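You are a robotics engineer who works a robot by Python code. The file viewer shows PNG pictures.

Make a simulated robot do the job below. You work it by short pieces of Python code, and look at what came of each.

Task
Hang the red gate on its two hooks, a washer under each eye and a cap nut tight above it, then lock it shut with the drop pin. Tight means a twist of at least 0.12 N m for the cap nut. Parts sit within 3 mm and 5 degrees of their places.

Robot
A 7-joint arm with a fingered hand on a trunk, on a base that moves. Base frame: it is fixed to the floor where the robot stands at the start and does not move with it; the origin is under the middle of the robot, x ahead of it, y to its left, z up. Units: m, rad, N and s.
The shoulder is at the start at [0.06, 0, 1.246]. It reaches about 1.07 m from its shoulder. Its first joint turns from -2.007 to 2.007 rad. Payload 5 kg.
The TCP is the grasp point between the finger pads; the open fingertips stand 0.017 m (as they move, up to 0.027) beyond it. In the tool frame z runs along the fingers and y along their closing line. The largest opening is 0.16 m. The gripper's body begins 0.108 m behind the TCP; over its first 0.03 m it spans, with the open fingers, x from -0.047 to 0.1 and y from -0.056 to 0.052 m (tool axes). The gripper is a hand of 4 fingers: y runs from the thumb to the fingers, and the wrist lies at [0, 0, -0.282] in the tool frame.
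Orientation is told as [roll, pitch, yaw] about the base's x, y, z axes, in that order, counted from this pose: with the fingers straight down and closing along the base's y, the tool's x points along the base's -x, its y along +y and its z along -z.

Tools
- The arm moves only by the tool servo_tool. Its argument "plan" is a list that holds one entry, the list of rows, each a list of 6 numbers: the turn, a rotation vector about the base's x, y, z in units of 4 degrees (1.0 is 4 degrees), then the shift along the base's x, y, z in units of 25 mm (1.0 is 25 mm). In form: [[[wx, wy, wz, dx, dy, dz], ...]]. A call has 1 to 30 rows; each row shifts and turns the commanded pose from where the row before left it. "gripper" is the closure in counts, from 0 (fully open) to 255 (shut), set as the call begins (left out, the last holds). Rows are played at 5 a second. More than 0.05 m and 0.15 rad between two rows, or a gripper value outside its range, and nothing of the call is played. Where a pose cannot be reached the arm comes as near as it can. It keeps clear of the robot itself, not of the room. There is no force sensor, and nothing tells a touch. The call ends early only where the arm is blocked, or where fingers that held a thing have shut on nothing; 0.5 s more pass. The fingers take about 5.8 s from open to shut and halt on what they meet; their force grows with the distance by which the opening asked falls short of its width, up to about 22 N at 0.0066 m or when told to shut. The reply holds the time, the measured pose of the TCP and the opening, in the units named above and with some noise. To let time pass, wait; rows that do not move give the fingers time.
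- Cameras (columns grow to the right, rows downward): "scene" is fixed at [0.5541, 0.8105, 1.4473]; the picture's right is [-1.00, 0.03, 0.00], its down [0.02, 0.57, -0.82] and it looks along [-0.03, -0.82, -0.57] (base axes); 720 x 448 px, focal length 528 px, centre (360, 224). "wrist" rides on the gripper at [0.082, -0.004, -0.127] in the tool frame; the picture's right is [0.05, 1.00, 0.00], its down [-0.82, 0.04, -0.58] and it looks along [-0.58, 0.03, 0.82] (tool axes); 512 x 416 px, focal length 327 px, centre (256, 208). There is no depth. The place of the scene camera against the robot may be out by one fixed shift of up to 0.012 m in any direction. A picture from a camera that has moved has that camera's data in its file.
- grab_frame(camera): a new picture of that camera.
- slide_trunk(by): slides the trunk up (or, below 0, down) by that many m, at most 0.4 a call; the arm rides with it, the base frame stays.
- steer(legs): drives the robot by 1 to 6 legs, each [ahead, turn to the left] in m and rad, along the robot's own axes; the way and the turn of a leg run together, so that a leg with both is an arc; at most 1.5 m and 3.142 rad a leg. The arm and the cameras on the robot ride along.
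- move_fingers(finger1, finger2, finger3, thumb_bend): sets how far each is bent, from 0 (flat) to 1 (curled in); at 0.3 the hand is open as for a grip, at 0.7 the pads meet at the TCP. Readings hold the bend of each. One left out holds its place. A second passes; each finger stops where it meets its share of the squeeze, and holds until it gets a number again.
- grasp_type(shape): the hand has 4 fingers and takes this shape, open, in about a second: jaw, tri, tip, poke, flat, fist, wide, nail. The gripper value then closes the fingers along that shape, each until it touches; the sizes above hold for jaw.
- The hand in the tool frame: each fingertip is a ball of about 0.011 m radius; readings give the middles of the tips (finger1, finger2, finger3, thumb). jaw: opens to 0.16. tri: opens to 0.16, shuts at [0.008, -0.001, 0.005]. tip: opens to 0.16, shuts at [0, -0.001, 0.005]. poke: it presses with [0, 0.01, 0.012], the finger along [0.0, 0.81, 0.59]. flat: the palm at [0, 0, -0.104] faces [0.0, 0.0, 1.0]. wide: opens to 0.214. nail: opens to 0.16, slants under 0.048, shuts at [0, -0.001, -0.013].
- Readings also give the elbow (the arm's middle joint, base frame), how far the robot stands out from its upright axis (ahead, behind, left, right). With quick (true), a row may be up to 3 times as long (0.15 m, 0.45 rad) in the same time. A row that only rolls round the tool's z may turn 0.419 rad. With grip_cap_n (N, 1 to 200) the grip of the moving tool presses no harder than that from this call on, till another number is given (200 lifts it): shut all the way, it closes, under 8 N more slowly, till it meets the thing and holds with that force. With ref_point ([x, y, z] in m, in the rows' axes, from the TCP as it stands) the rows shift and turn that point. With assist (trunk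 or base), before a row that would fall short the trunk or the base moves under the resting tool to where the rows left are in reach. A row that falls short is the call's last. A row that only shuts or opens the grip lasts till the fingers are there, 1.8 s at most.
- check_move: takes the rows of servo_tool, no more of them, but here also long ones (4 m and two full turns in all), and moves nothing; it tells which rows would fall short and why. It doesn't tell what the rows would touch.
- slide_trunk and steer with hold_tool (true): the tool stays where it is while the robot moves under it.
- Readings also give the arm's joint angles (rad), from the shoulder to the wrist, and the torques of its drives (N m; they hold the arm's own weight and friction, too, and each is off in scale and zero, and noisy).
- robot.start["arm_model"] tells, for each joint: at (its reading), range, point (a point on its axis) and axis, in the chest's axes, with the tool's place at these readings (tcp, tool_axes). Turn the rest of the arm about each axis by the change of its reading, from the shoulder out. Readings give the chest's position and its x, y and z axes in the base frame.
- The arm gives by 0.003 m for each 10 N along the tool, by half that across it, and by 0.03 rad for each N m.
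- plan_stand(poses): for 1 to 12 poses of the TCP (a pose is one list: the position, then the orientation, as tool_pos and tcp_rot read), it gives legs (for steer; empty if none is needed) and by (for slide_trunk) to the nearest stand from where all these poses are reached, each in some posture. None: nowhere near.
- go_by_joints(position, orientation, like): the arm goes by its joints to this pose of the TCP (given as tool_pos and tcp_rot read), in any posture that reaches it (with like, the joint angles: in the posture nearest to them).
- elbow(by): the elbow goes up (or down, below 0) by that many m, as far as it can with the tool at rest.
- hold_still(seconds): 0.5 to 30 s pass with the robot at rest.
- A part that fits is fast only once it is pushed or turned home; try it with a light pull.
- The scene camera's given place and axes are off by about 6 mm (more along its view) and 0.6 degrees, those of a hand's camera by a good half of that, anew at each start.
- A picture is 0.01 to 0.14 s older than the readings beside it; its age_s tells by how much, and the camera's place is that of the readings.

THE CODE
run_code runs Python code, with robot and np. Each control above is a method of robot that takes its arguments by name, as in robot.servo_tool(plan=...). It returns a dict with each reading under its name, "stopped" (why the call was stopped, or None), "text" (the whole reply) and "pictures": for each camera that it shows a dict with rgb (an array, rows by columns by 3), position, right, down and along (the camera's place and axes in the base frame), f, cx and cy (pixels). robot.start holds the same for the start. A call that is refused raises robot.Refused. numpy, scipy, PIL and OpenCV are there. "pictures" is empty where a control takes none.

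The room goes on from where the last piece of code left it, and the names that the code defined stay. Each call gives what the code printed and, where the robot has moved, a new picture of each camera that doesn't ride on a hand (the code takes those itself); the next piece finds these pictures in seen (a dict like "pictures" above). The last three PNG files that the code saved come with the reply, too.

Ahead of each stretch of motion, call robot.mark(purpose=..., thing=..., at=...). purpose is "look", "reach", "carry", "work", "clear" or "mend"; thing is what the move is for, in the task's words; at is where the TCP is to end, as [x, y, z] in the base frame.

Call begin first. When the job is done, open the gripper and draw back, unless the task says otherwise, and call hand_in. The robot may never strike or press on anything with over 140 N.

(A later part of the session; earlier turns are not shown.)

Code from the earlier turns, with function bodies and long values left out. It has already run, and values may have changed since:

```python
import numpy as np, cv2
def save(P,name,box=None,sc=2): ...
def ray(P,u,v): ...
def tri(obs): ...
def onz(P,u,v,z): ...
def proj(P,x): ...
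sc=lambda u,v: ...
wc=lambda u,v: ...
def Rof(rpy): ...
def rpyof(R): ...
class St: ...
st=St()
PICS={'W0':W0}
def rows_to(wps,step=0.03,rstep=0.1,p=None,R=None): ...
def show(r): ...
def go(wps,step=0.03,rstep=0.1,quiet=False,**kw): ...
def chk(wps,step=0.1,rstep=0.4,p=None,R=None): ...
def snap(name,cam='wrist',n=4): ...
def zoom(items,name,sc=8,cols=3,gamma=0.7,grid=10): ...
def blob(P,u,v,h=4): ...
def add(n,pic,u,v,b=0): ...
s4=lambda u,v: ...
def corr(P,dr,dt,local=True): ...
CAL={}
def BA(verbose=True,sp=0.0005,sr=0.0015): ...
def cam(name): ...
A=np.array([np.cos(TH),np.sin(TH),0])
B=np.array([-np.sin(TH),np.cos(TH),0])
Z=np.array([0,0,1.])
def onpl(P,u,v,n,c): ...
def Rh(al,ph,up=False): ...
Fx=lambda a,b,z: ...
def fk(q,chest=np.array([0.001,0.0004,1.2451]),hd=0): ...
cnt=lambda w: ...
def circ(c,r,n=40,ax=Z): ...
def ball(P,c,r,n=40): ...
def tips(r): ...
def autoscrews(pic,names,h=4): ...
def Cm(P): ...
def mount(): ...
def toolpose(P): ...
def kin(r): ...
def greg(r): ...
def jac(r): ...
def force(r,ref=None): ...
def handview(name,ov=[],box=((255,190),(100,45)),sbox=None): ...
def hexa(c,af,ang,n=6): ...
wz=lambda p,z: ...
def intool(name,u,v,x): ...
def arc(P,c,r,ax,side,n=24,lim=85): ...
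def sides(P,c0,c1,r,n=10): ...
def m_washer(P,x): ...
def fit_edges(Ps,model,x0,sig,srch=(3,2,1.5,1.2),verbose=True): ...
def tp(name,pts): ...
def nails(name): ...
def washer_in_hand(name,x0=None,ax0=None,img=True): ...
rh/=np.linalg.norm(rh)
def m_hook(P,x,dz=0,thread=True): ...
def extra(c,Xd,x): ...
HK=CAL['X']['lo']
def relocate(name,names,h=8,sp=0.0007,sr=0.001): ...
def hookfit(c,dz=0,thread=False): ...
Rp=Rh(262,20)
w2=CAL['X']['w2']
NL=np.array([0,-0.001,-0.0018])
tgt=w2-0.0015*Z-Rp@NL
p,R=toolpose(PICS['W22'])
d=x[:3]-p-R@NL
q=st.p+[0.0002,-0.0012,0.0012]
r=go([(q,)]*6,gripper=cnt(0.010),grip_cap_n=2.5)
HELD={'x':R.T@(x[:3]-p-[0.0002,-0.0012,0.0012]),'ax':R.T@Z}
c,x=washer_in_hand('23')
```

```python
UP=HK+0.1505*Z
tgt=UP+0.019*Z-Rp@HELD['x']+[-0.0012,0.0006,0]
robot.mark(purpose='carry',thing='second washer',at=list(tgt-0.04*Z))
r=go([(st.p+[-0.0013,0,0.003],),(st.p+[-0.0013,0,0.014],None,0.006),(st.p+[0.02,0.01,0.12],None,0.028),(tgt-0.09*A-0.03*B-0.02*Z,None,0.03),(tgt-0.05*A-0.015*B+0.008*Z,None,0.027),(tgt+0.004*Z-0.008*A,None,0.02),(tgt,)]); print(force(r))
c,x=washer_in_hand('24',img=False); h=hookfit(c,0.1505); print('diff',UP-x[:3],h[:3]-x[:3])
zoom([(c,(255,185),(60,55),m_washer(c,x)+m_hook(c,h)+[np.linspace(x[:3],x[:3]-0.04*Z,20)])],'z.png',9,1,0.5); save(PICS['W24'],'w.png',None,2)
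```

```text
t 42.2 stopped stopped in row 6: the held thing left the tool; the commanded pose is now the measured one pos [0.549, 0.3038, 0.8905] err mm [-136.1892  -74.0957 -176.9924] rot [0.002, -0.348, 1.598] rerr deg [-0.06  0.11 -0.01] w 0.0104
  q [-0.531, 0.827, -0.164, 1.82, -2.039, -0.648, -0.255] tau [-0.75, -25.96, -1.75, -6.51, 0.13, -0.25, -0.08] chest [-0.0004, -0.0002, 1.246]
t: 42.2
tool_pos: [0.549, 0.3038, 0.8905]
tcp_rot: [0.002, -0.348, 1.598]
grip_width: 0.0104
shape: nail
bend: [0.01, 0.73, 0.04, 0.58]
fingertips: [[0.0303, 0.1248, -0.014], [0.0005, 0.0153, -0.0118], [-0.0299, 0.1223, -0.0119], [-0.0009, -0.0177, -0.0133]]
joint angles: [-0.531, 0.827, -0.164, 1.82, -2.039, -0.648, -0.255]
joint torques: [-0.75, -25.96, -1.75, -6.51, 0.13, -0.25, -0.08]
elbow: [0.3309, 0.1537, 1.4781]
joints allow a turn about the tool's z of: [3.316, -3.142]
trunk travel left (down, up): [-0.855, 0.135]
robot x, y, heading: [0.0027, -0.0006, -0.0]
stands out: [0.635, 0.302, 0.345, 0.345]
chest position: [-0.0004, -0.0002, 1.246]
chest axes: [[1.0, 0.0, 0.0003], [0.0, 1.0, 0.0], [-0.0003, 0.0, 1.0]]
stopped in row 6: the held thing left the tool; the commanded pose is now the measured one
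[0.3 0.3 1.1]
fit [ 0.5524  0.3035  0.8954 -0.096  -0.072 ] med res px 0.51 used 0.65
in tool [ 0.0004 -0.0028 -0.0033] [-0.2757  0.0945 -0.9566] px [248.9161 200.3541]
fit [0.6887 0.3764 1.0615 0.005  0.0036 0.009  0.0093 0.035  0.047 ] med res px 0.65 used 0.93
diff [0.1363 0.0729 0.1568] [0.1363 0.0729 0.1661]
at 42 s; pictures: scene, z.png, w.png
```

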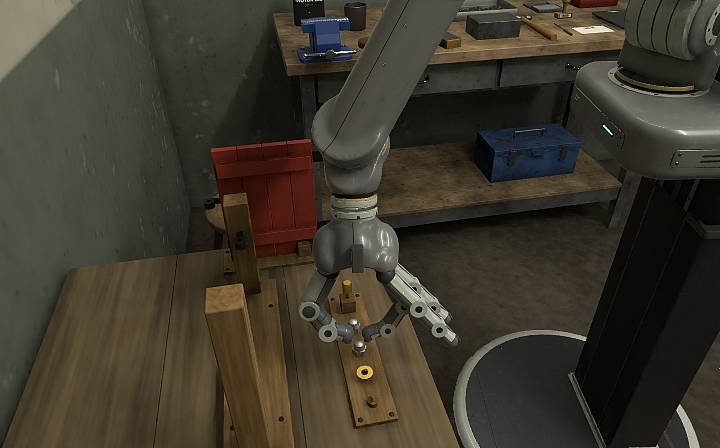

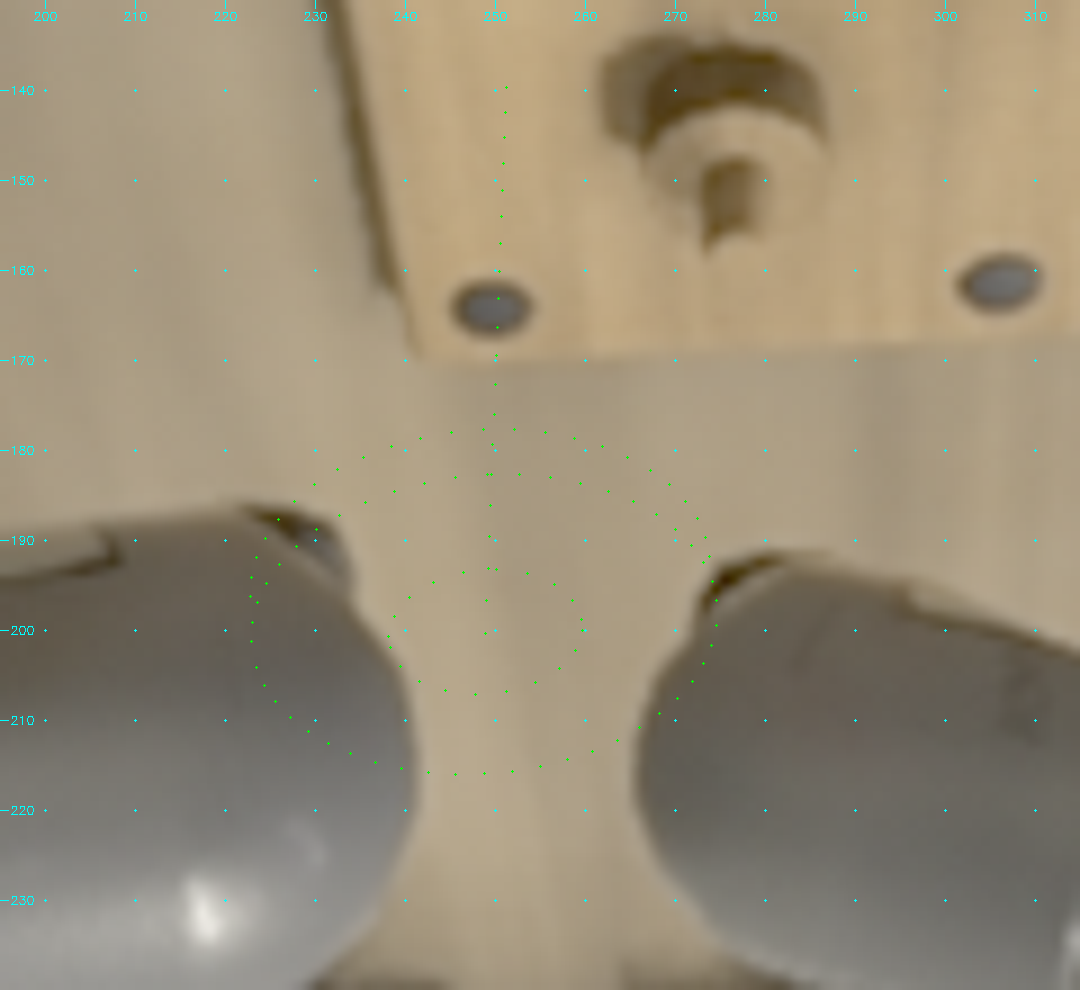

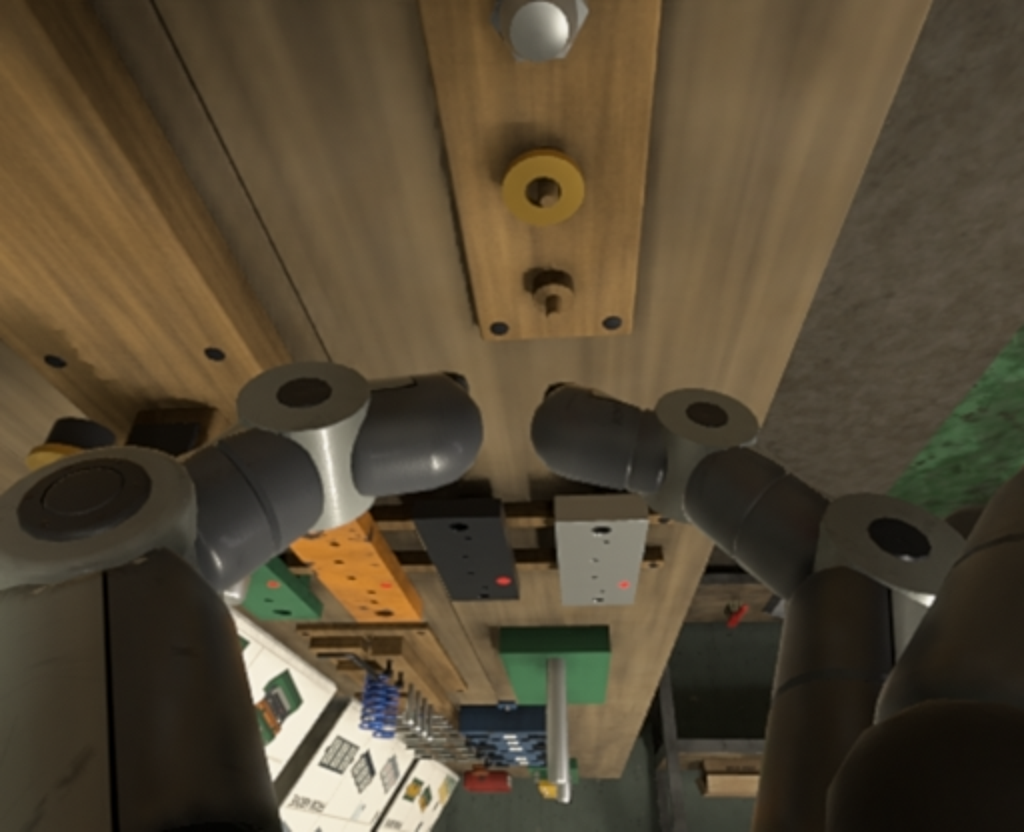

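```python
def sync():
    st.p=np.array(st.last['tool_pos']);st.R=Rof(st.last['tcp_rot'])
sync()
Rp=Rh(252,30); NL=np.array([-0.0015,-0.0018,-0.0027])
tgt=w2+[0.0003,-0.0003,0.0004]-Rp@NL
robot.mark(purpose='mend',thing='second washer',at=list(tgt))
r=go([(tgt+0.02*Z,Rp,0.015),(tgt+0.005*Z,None,0.008),(tgt,None,0.003)],gripper=cnt(0.027),grip_cap_n=10)
snap('W25');c=cam('W25');p,R=toolpose(PICS['W25'])
x=fit_edges(c,m_washer,np.r_[w2,0,0],[.002,.002,.002,.001,.001],srch=(6,4,3,2,1.5,1.2)); d=x[:3]-p-R@NL; print('washer-nail',d,proj(c,x[:3]),R.T@(x[:3]-p))
zoom([(c,(255,195),(60,30),m_washer(c,x)+nails('25'))],'z.png',10,1,0.6)
```

```text
t 44.2 stopped None pos [0.5373, 0.3001, 0.8162] err mm [-0.8373  1.5615 -0.9875] rot [0.001, -0.521, 1.424] rerr deg [-0.14  0.07  0.01] w 0.0251
  q [-0.213, 0.983, 0.141, 1.897, -1.574, -0.41, -0.888] tau [-0.42, -26.32, 3.29, -4.74, 0.19, -0.65, -0.18] chest [0.0001, -0.0001, 1.2461]
fit [ 0.5418  0.2995  0.8204 -0.     -0.0001] med res px 0.2 used 0.9
washer-nail [ 0.0011 -0.0005  0.0003] [248.5636 203.3141] [-0.0014 -0.0029 -0.0031]
at 44 s; pictures: scene, z.png
```

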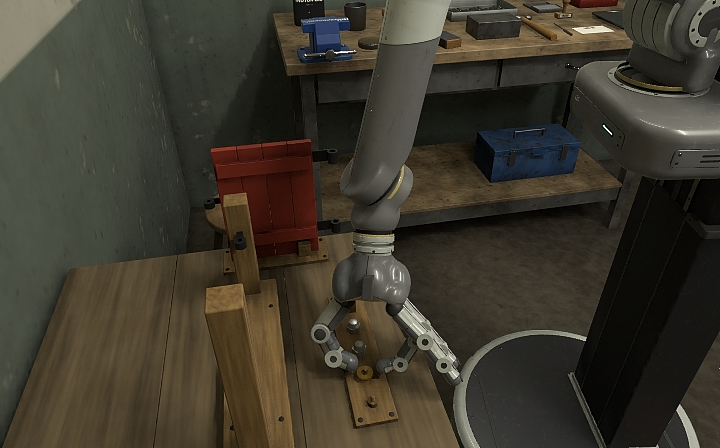

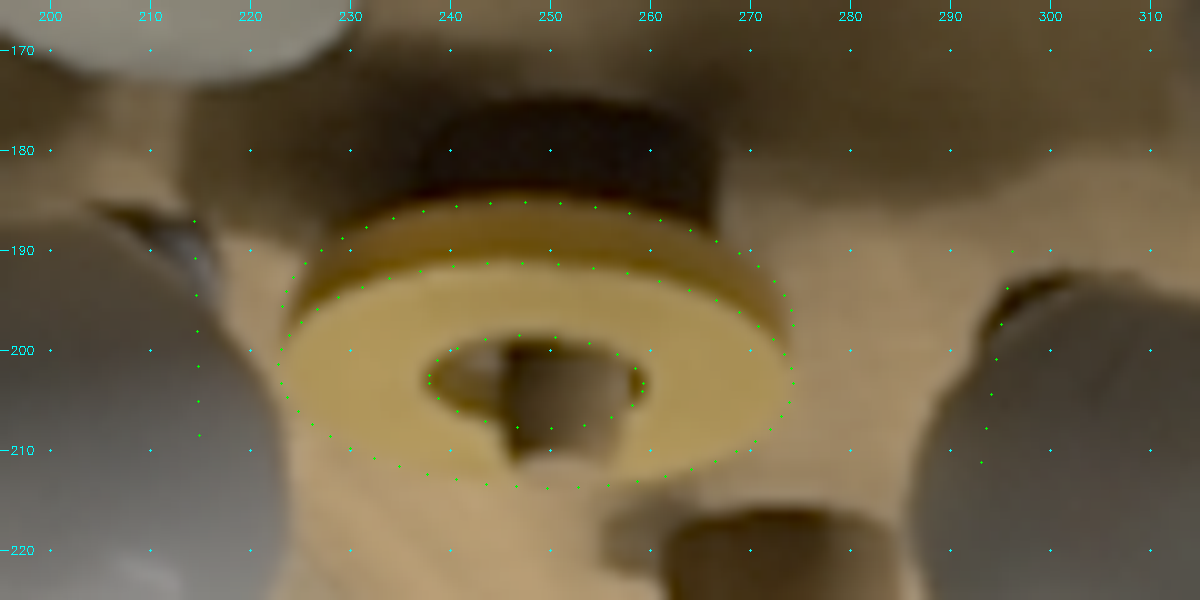

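```python
r=go([(st.p,)]*7,gripper=cnt(0.010),grip_cap_n=2.5); print(r['fingertips'],force(r))
HELD={'x':R.T@(x[:3]-p)+[0,0.001,0],'ax':R.T@Z}
c,x=washer_in_hand('26')
```

```text
t 46.1 stopped None pos [0.5371, 0.3, 0.8165] err mm [-1.0373  1.4615 -0.6875] rot [0.001, -0.521, 1.424] rerr deg [-0.14  0.07  0.01] w 0.0152
  q [-0.213, 0.983, 0.141, 1.899, -1.573, -0.41, -0.888] tau [-0.81, -26.2, 2.72, -4.47, 0.1, -0.62, -0.14] chest [0.0, -0.0001, 1.2461]
[[0.0303, 0.1129, -0.0065], [0.0004, 0.0174, -0.0122], [-0.0299, 0.1141, -0.0063], [0.0001, -0.0212, -0.0141]] [-0.3 -0.6  1.4]
fit [ 0.5396  0.2997  0.8207  0.0079 -0.0051] med res px 0.21 used 0.77
in tool [-0.0013 -0.0009 -0.0032] [-0.4923 -0.0083 -0.8704] px [252.8376 203.4264]
at 46 s; pictures: scene, z.png
```

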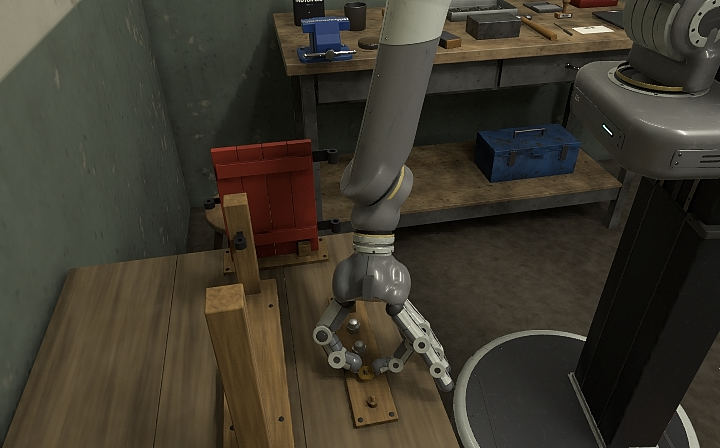

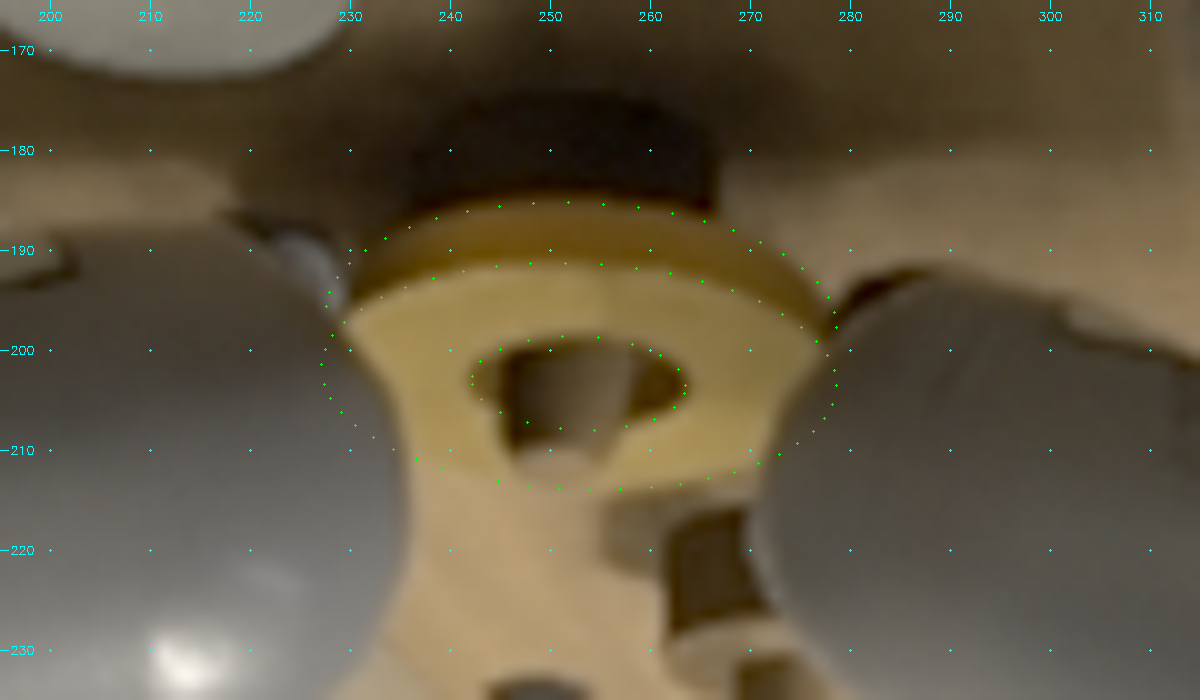

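```python
robot.mark(purpose='carry',thing='second washer',at=[0.687,0.377,1.028])
r=go([(st.p+[0,-0.0008,0.005],)],step=0.002); print(r['fingertips'],force(r))
c,x=washer_in_hand('27')
```

```text
t 47.1 stopped None pos [0.5376, 0.2973, 0.8221] err mm [-0.5373 -0.4385 -0.0875] rot [0.001, -0.521, 1.422] rerr deg [-0.14  0.07 -0.11] w 0.0151
  q [-0.215, 0.969, 0.138, 1.908, -1.583, -0.415, -0.871] tau [-1.12, -25.79, 2.73, -4.65, 0.05, -0.79, -0.15] chest [-0.0001, 0.0, 1.2461]
[[0.0303, 0.1129, -0.0065], [0.0004, 0.0174, -0.0122], [-0.0299, 0.1141, -0.0063], [0.0001, -0.0212, -0.0141]] [-0.1 -1.2  1.7]
fit [ 0.5395  0.2965  0.8265  0.0175 -0.0003] med res px 0.18 used 0.8
in tool [-0.0013 -0.0009 -0.003 ] [-0.4988 -0.0151 -0.8666] px [252.9369 203.299 ]
at 47 s; pictures: scene, z.png
```

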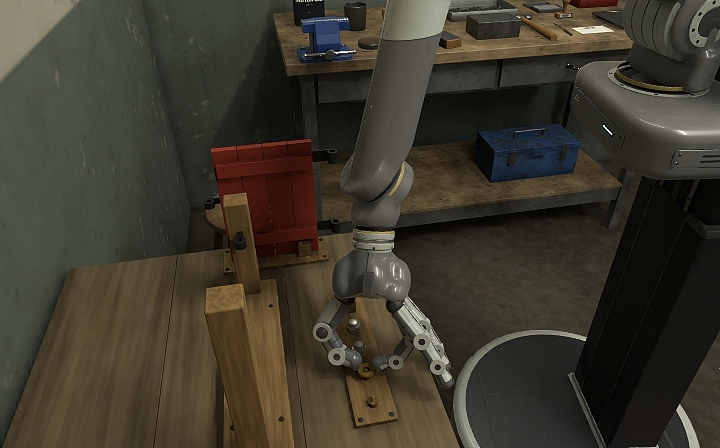

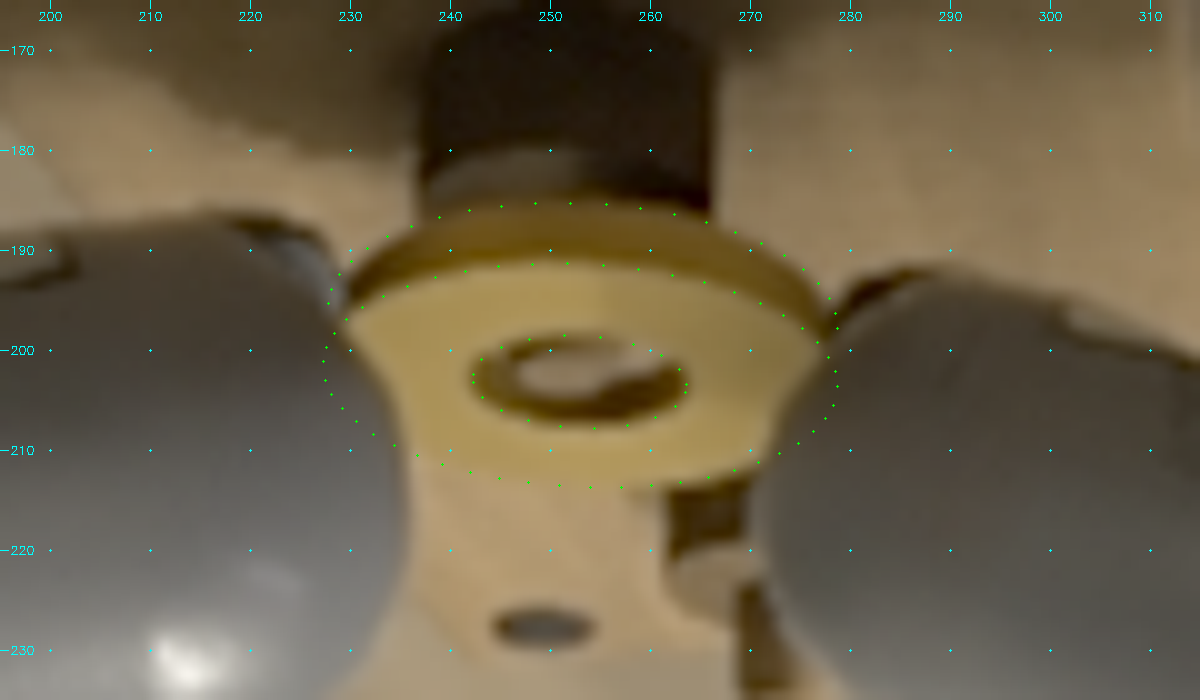

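```python
Rq=Rh(262,30)
tgt=UP+0.018*Z-Rq@HELD['x']+[-0.001,0.0005,0]
r=go([(st.p+[0,0,0.008],None,0.004),(st.p+[0,0,0.022],None,0.015),(st.p+[0.02,0.01,0.12],Rh(256,30),0.026),(tgt-0.09*A-0.03*B-0.02*Z,Rq,0.027),(tgt-0.05*A-0.015*B+0.008*Z,None,0.026),(tgt+0.004*Z-0.008*A,None,0.016),(tgt,)]); print(force(r))
c,x=washer_in_hand('28',img=False); h=hookfit(c,0.1505); print('diff',UP-x[:3],h[:3]-x[:3])
zoom([(c,(255,175),(60,65),m_washer(c,x)+m_hook(c,h)+[np.linspace(x[:3],x[:3]-0.04*Z,20)])],'z.png',9,1,0.5)
```

```text
t 51.2 stopped None pos [0.6868, 0.377, 1.0681] err mm [-0.0384 -0.2545  1.1925] rot [0.002, -0.522, 1.597] rerr deg [-0.09  0.1  -0.05] w 0.0151
  q [-0.435, 0.843, -0.126, 1.258, -2.101, -1.164, 0.258] tau [-0.7, -31.18, 0.05, -10.79, 0.86, 0.18, -0.17] chest [0.0, 0.0001, 1.2461]
[ 0.2 -0.4  0.1]
fit [0.6891 0.3762 1.0713 0.0081 0.0006] med res px 0.17 used 0.84
in tool [-0.0013 -0.0009 -0.0032] [-0.4987 -0.0076 -0.8668] px [252.9617 203.3678]
fit [0.6896 0.3761 1.0621 0.0052 0.0036 0.0097 0.0093 0.035  0.047 ] med res px 0.19 used 0.76
diff [-0.0004  0.0003 -0.0191] [ 0.0005 -0.0001 -0.0091]
at 51 s; pictures: scene, z.png
```

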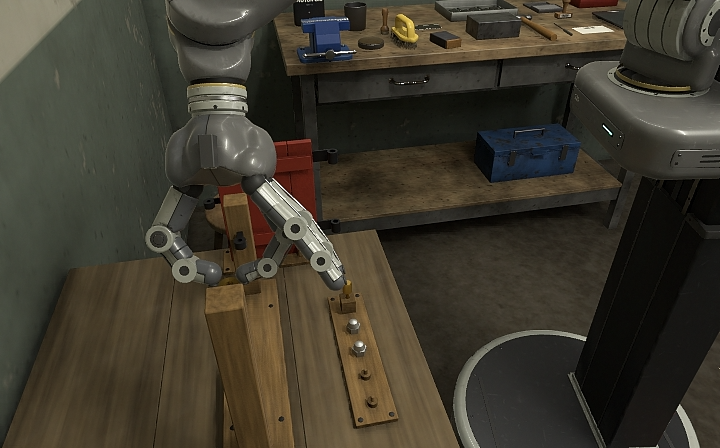

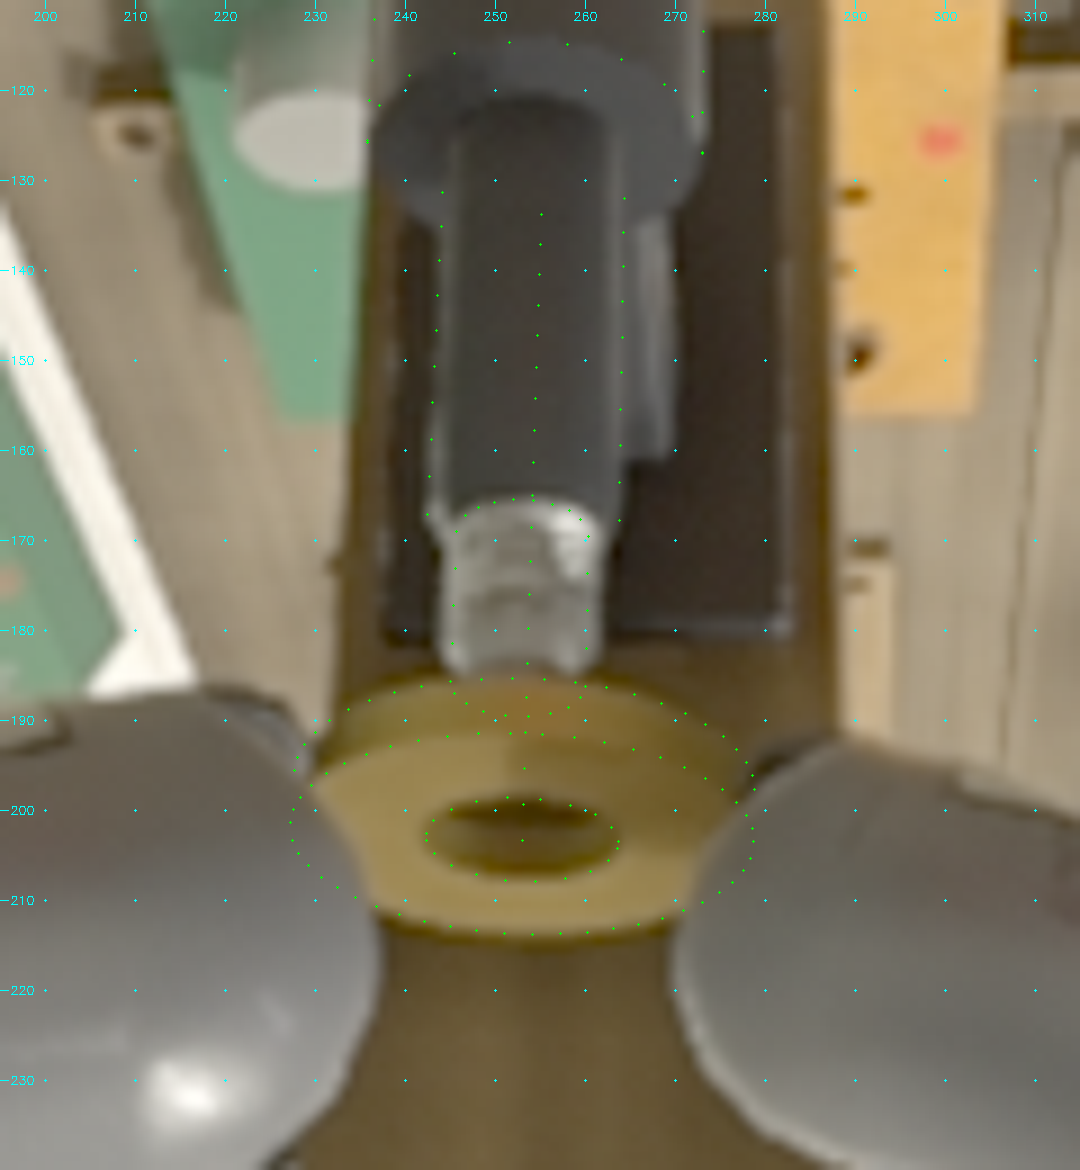

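```python
q=st.p+[0.0003,0,-0.0135]
r=go([(q,None,0.0045)]); print(force(r))
c,x=washer_in_hand('29',img=False); print('diff',UP-x[:3])
zoom([(c,(255,185),(60,55),[np.linspace(x[:3],x[:3]-0.04*Z,20)])],'z.png',9,1,0.5)
```

```text
t 52.2 stopped None pos [0.687, 0.3791, 1.0541] err mm [-0.1384  1.8455  0.6925] rot [-0.001, -0.524, 1.595] rerr deg [ 0.02 -0.05 -0.25] w 0.0151
  q [-0.433, 0.86, -0.126, 1.264, -2.096, -1.141, 0.232] tau [-0.21, -31.47, 0.21, -10.27, 0.94, 0.21, -0.08] chest [0.0001, 0.0, 1.2461]
[ 0.  -0.3  0. ]
fit [0.689  0.3772 1.0575 0.0035 0.004 ] med res px 0.19 used 0.7
in tool [-0.0012 -0.0008 -0.0032] [-0.5027 -0.0037 -0.8645] px [253.057  203.3441]
diff [-0.0002 -0.0008 -0.0053]
at 52 s; pictures: scene, z.png
```

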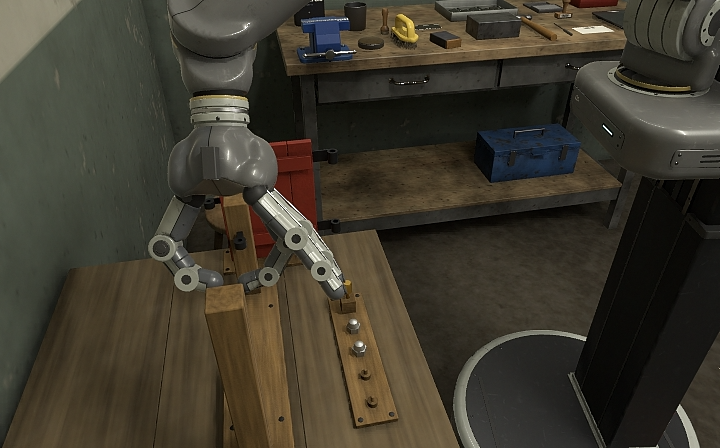

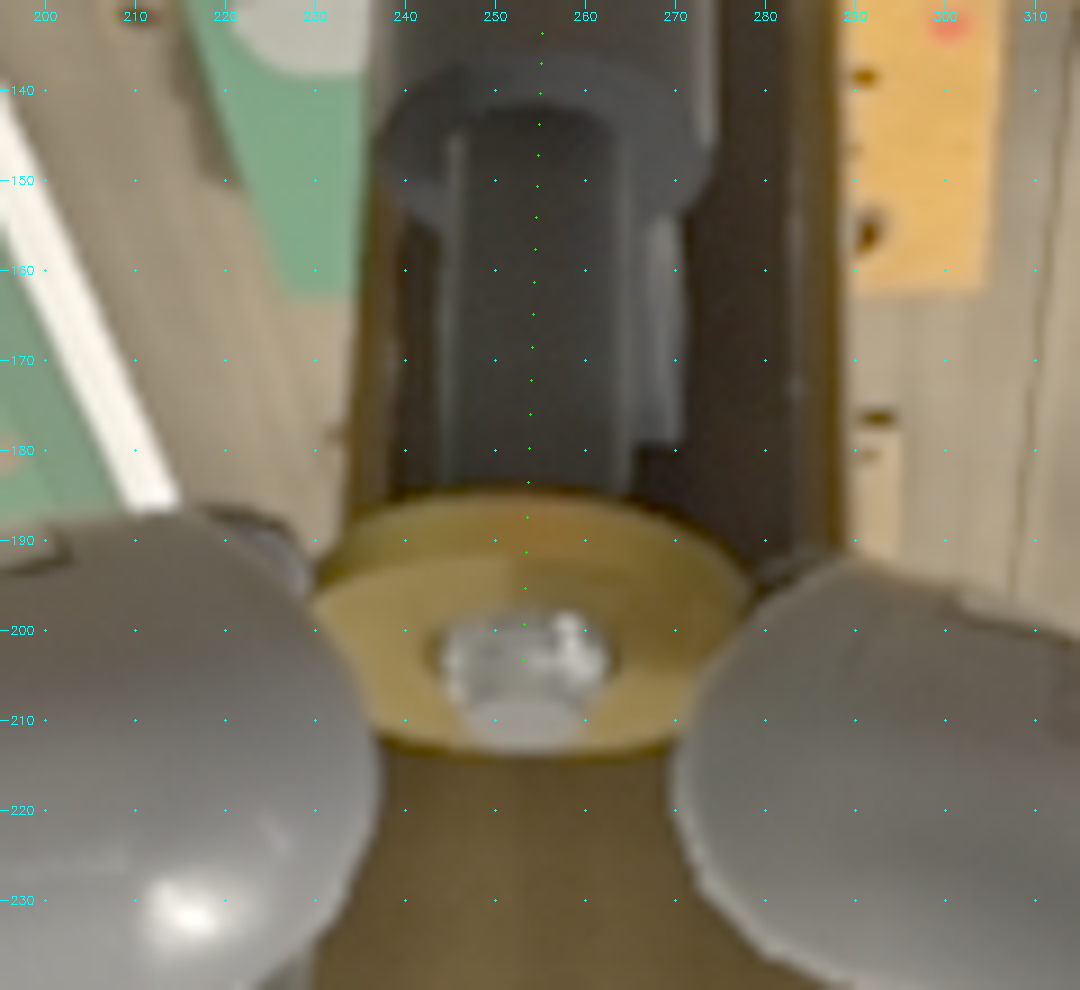

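```python
q=st.p+[0,-0.0007,0]
r=go([(q-0.009*Z,None,0.003),(q-0.0265*Z,None,0.006)]); print(force(r))
snap('W30')
q=st.p+0.03*rh+0.045*Z
robot.mark(purpose='clear',thing='second washer',at=list(q))
r=go([(st.p,),(st.p+0.008*rh+0.008*Z,),(q,None,0.018)],gripper=cnt(0.03),grip_cap_n=10); print(force(r))
snap('W31'); c=cam('W31')
x=fit_edges(c,m_washer,np.r_[CAL['X']['losh']+0.1535*Z,0,0],[.002,.002,.002,.1,.1]); print(x[:3]-CAL['X']['losh']); h=hookfit(c,.1505,True)
zoom([(cam('W30'),(255,200),(50,55)),(c,(255,170),(50,55),[circ(CAL['X']['losh']+0.1535*Z,0.012)])],'z.png',7,2,0.5)
```

```text
t 53.9 stopped None pos [0.6884, 0.3771, 1.0275] err mm [1.2616 0.5455 0.5925] rot [0.001, -0.524, 1.595] rerr deg [ 0.02  0.05 -0.2 ] w 0.0152
  q [-0.431, 0.895, -0.124, 1.272, -2.087, -1.103, 0.185] tau [-0.03, -32.27, -0.3, -10.07, 0.9, 0.28, -0.16] chest [0.0007, 0.0005, 1.2451]
[-0.3  0.1 -0.5]
t 56.2 stopped None pos [0.6871, 0.347, 1.0726] err mm [-0.8823  0.4336  0.6925] rot [-0.001, -0.524, 1.595] rerr deg [ 0.02 -0.05 -0.25] w 0.0295
  q [-0.384, 0.812, -0.112, 1.304, -2.11, -1.168, 0.216] tau [-0.59, -29.85, 0.13, -10.67, 0.72, -0.05, -0.04] chest [0.0006, 0.0006, 1.2456]
[ 0.7 -0.1  0.7]
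fit [ 0.6894  0.3764  1.0302  0.005  -0.0146] med res px 0.21 used 0.86
[ 0.0007 -0.      0.1543]
fit [0.6899 0.3767 1.0617 0.0049 0.0036 0.009  0.0093 0.035  0.047 ] med res px 0.37 used 0.71
at 56 s; pictures: scene, z.png
```

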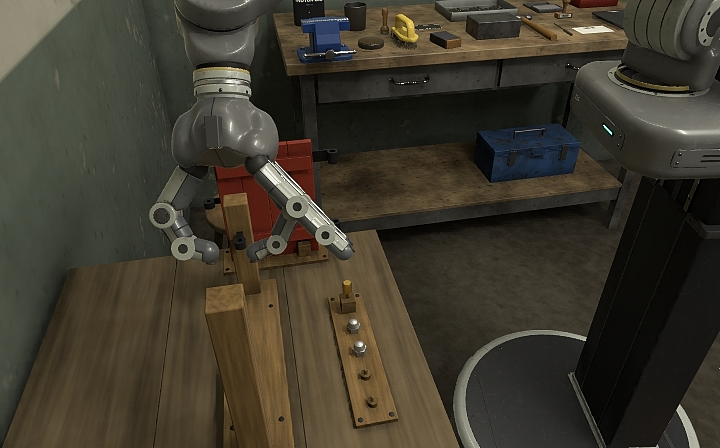

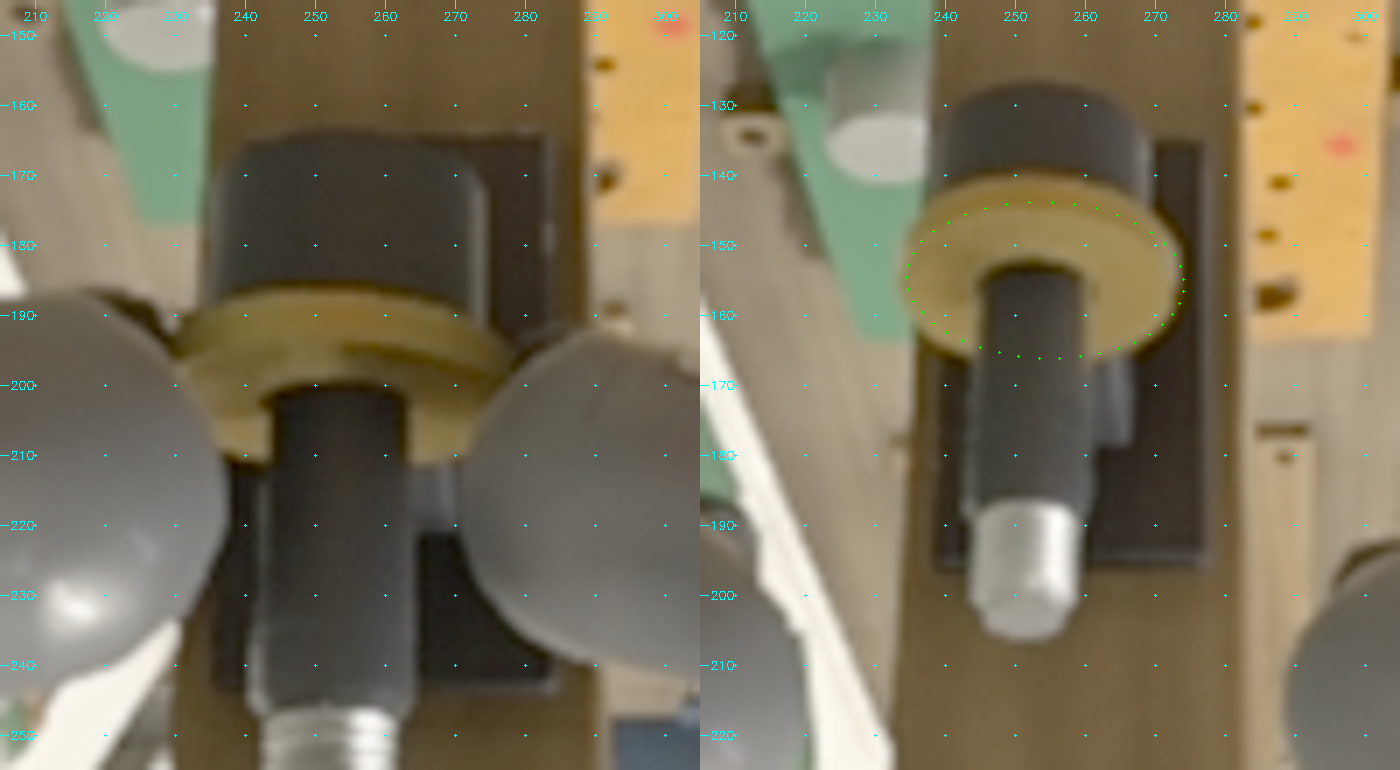

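```python
print('f3 base/PIP/DIP',intool('S4',422,294,-0.03),intool('S4',439.5,340.5,-0.042),intool('S4',452,374,-0.041))
print('thumb base/PIP',intool('S4',384,277,0),intool('S4',351,305,-0.015),'f2 PIP',intool('S4',428.5,342.5,-0.012))
print('nail thumb',intool('S13',321,360.5,-0.015),intool('S13',335.7,386.5,-0.013),'finger DIP',intool('S13',406.5,389.5,-0.011),'PIP',intool('W16',453,271,0.012))
for u,v in[(203,116),(218,116),(203,148),(218,148)]:
    print(u,v)
S31=snap('S31','scene'); p,R=toolpose(PICS['W31'])
def intool2(obs):
    O=[]
    for nm,u,v in obs:
        p,R=toolpose(PICS['W'+nm]);c=dict(cam('S'+nm));c['position']=R.T@(c['position']-p)
        for k in('right','down','along'): c[k]=R.T@c[k]
        O.append((c,u,v))
    return tri(O)
print('box',intool2([('31',211,150),('3',333.8,145)]),intool2([('31',211,117),('3',334,117)]))
cs=cam('S0')
for z in(0.03,0.06,0.1): print(z,onz(cs,453,410,z),onz(cs,540,330,z))
zoom([(S31,(240,170),(110,100))],'z.png',5,1,0.6,20)
zoom([(cs,(270,200),(75,75)),(cam('W0'),(375,205),(50,105))],'z2.png',6,2,0.5)
```

```text
f3 base/PIP/DIP [-0.03    0.0343 -0.1106] [-0.042   0.0799 -0.067 ] [-0.041   0.1082 -0.0359]
thumb base/PIP [-0.     -0.0364 -0.1092] [-0.015  -0.0626 -0.0565] f2 PIP [-0.012   0.0592 -0.0536]
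nail thumb [-0.015  -0.0694 -0.0588] [-0.013  -0.0488 -0.0219] finger DIP [-0.011   0.049  -0.0211] PIP [ 0.012   0.0628 -0.0551]
203 116
218 116
203 148
218 148
box (array([-0.0674, -0.0006, -0.1231]), array([0.0003, 0.0003])) (array([-0.0657,  0.0006, -0.1557]), array([0.0007, 0.0007]))
0.03 [ 0.2516 -0.1847  0.03  ] [-0.1202 -0.5034  0.03  ]
0.06 [ 0.2581 -0.1637  0.06  ] [-0.1058 -0.4756  0.06  ]
0.1 [ 0.2668 -0.1357  0.1   ] [-0.0867 -0.4386  0.1   ]
at 56 s; pictures: z.png, z2.png
```

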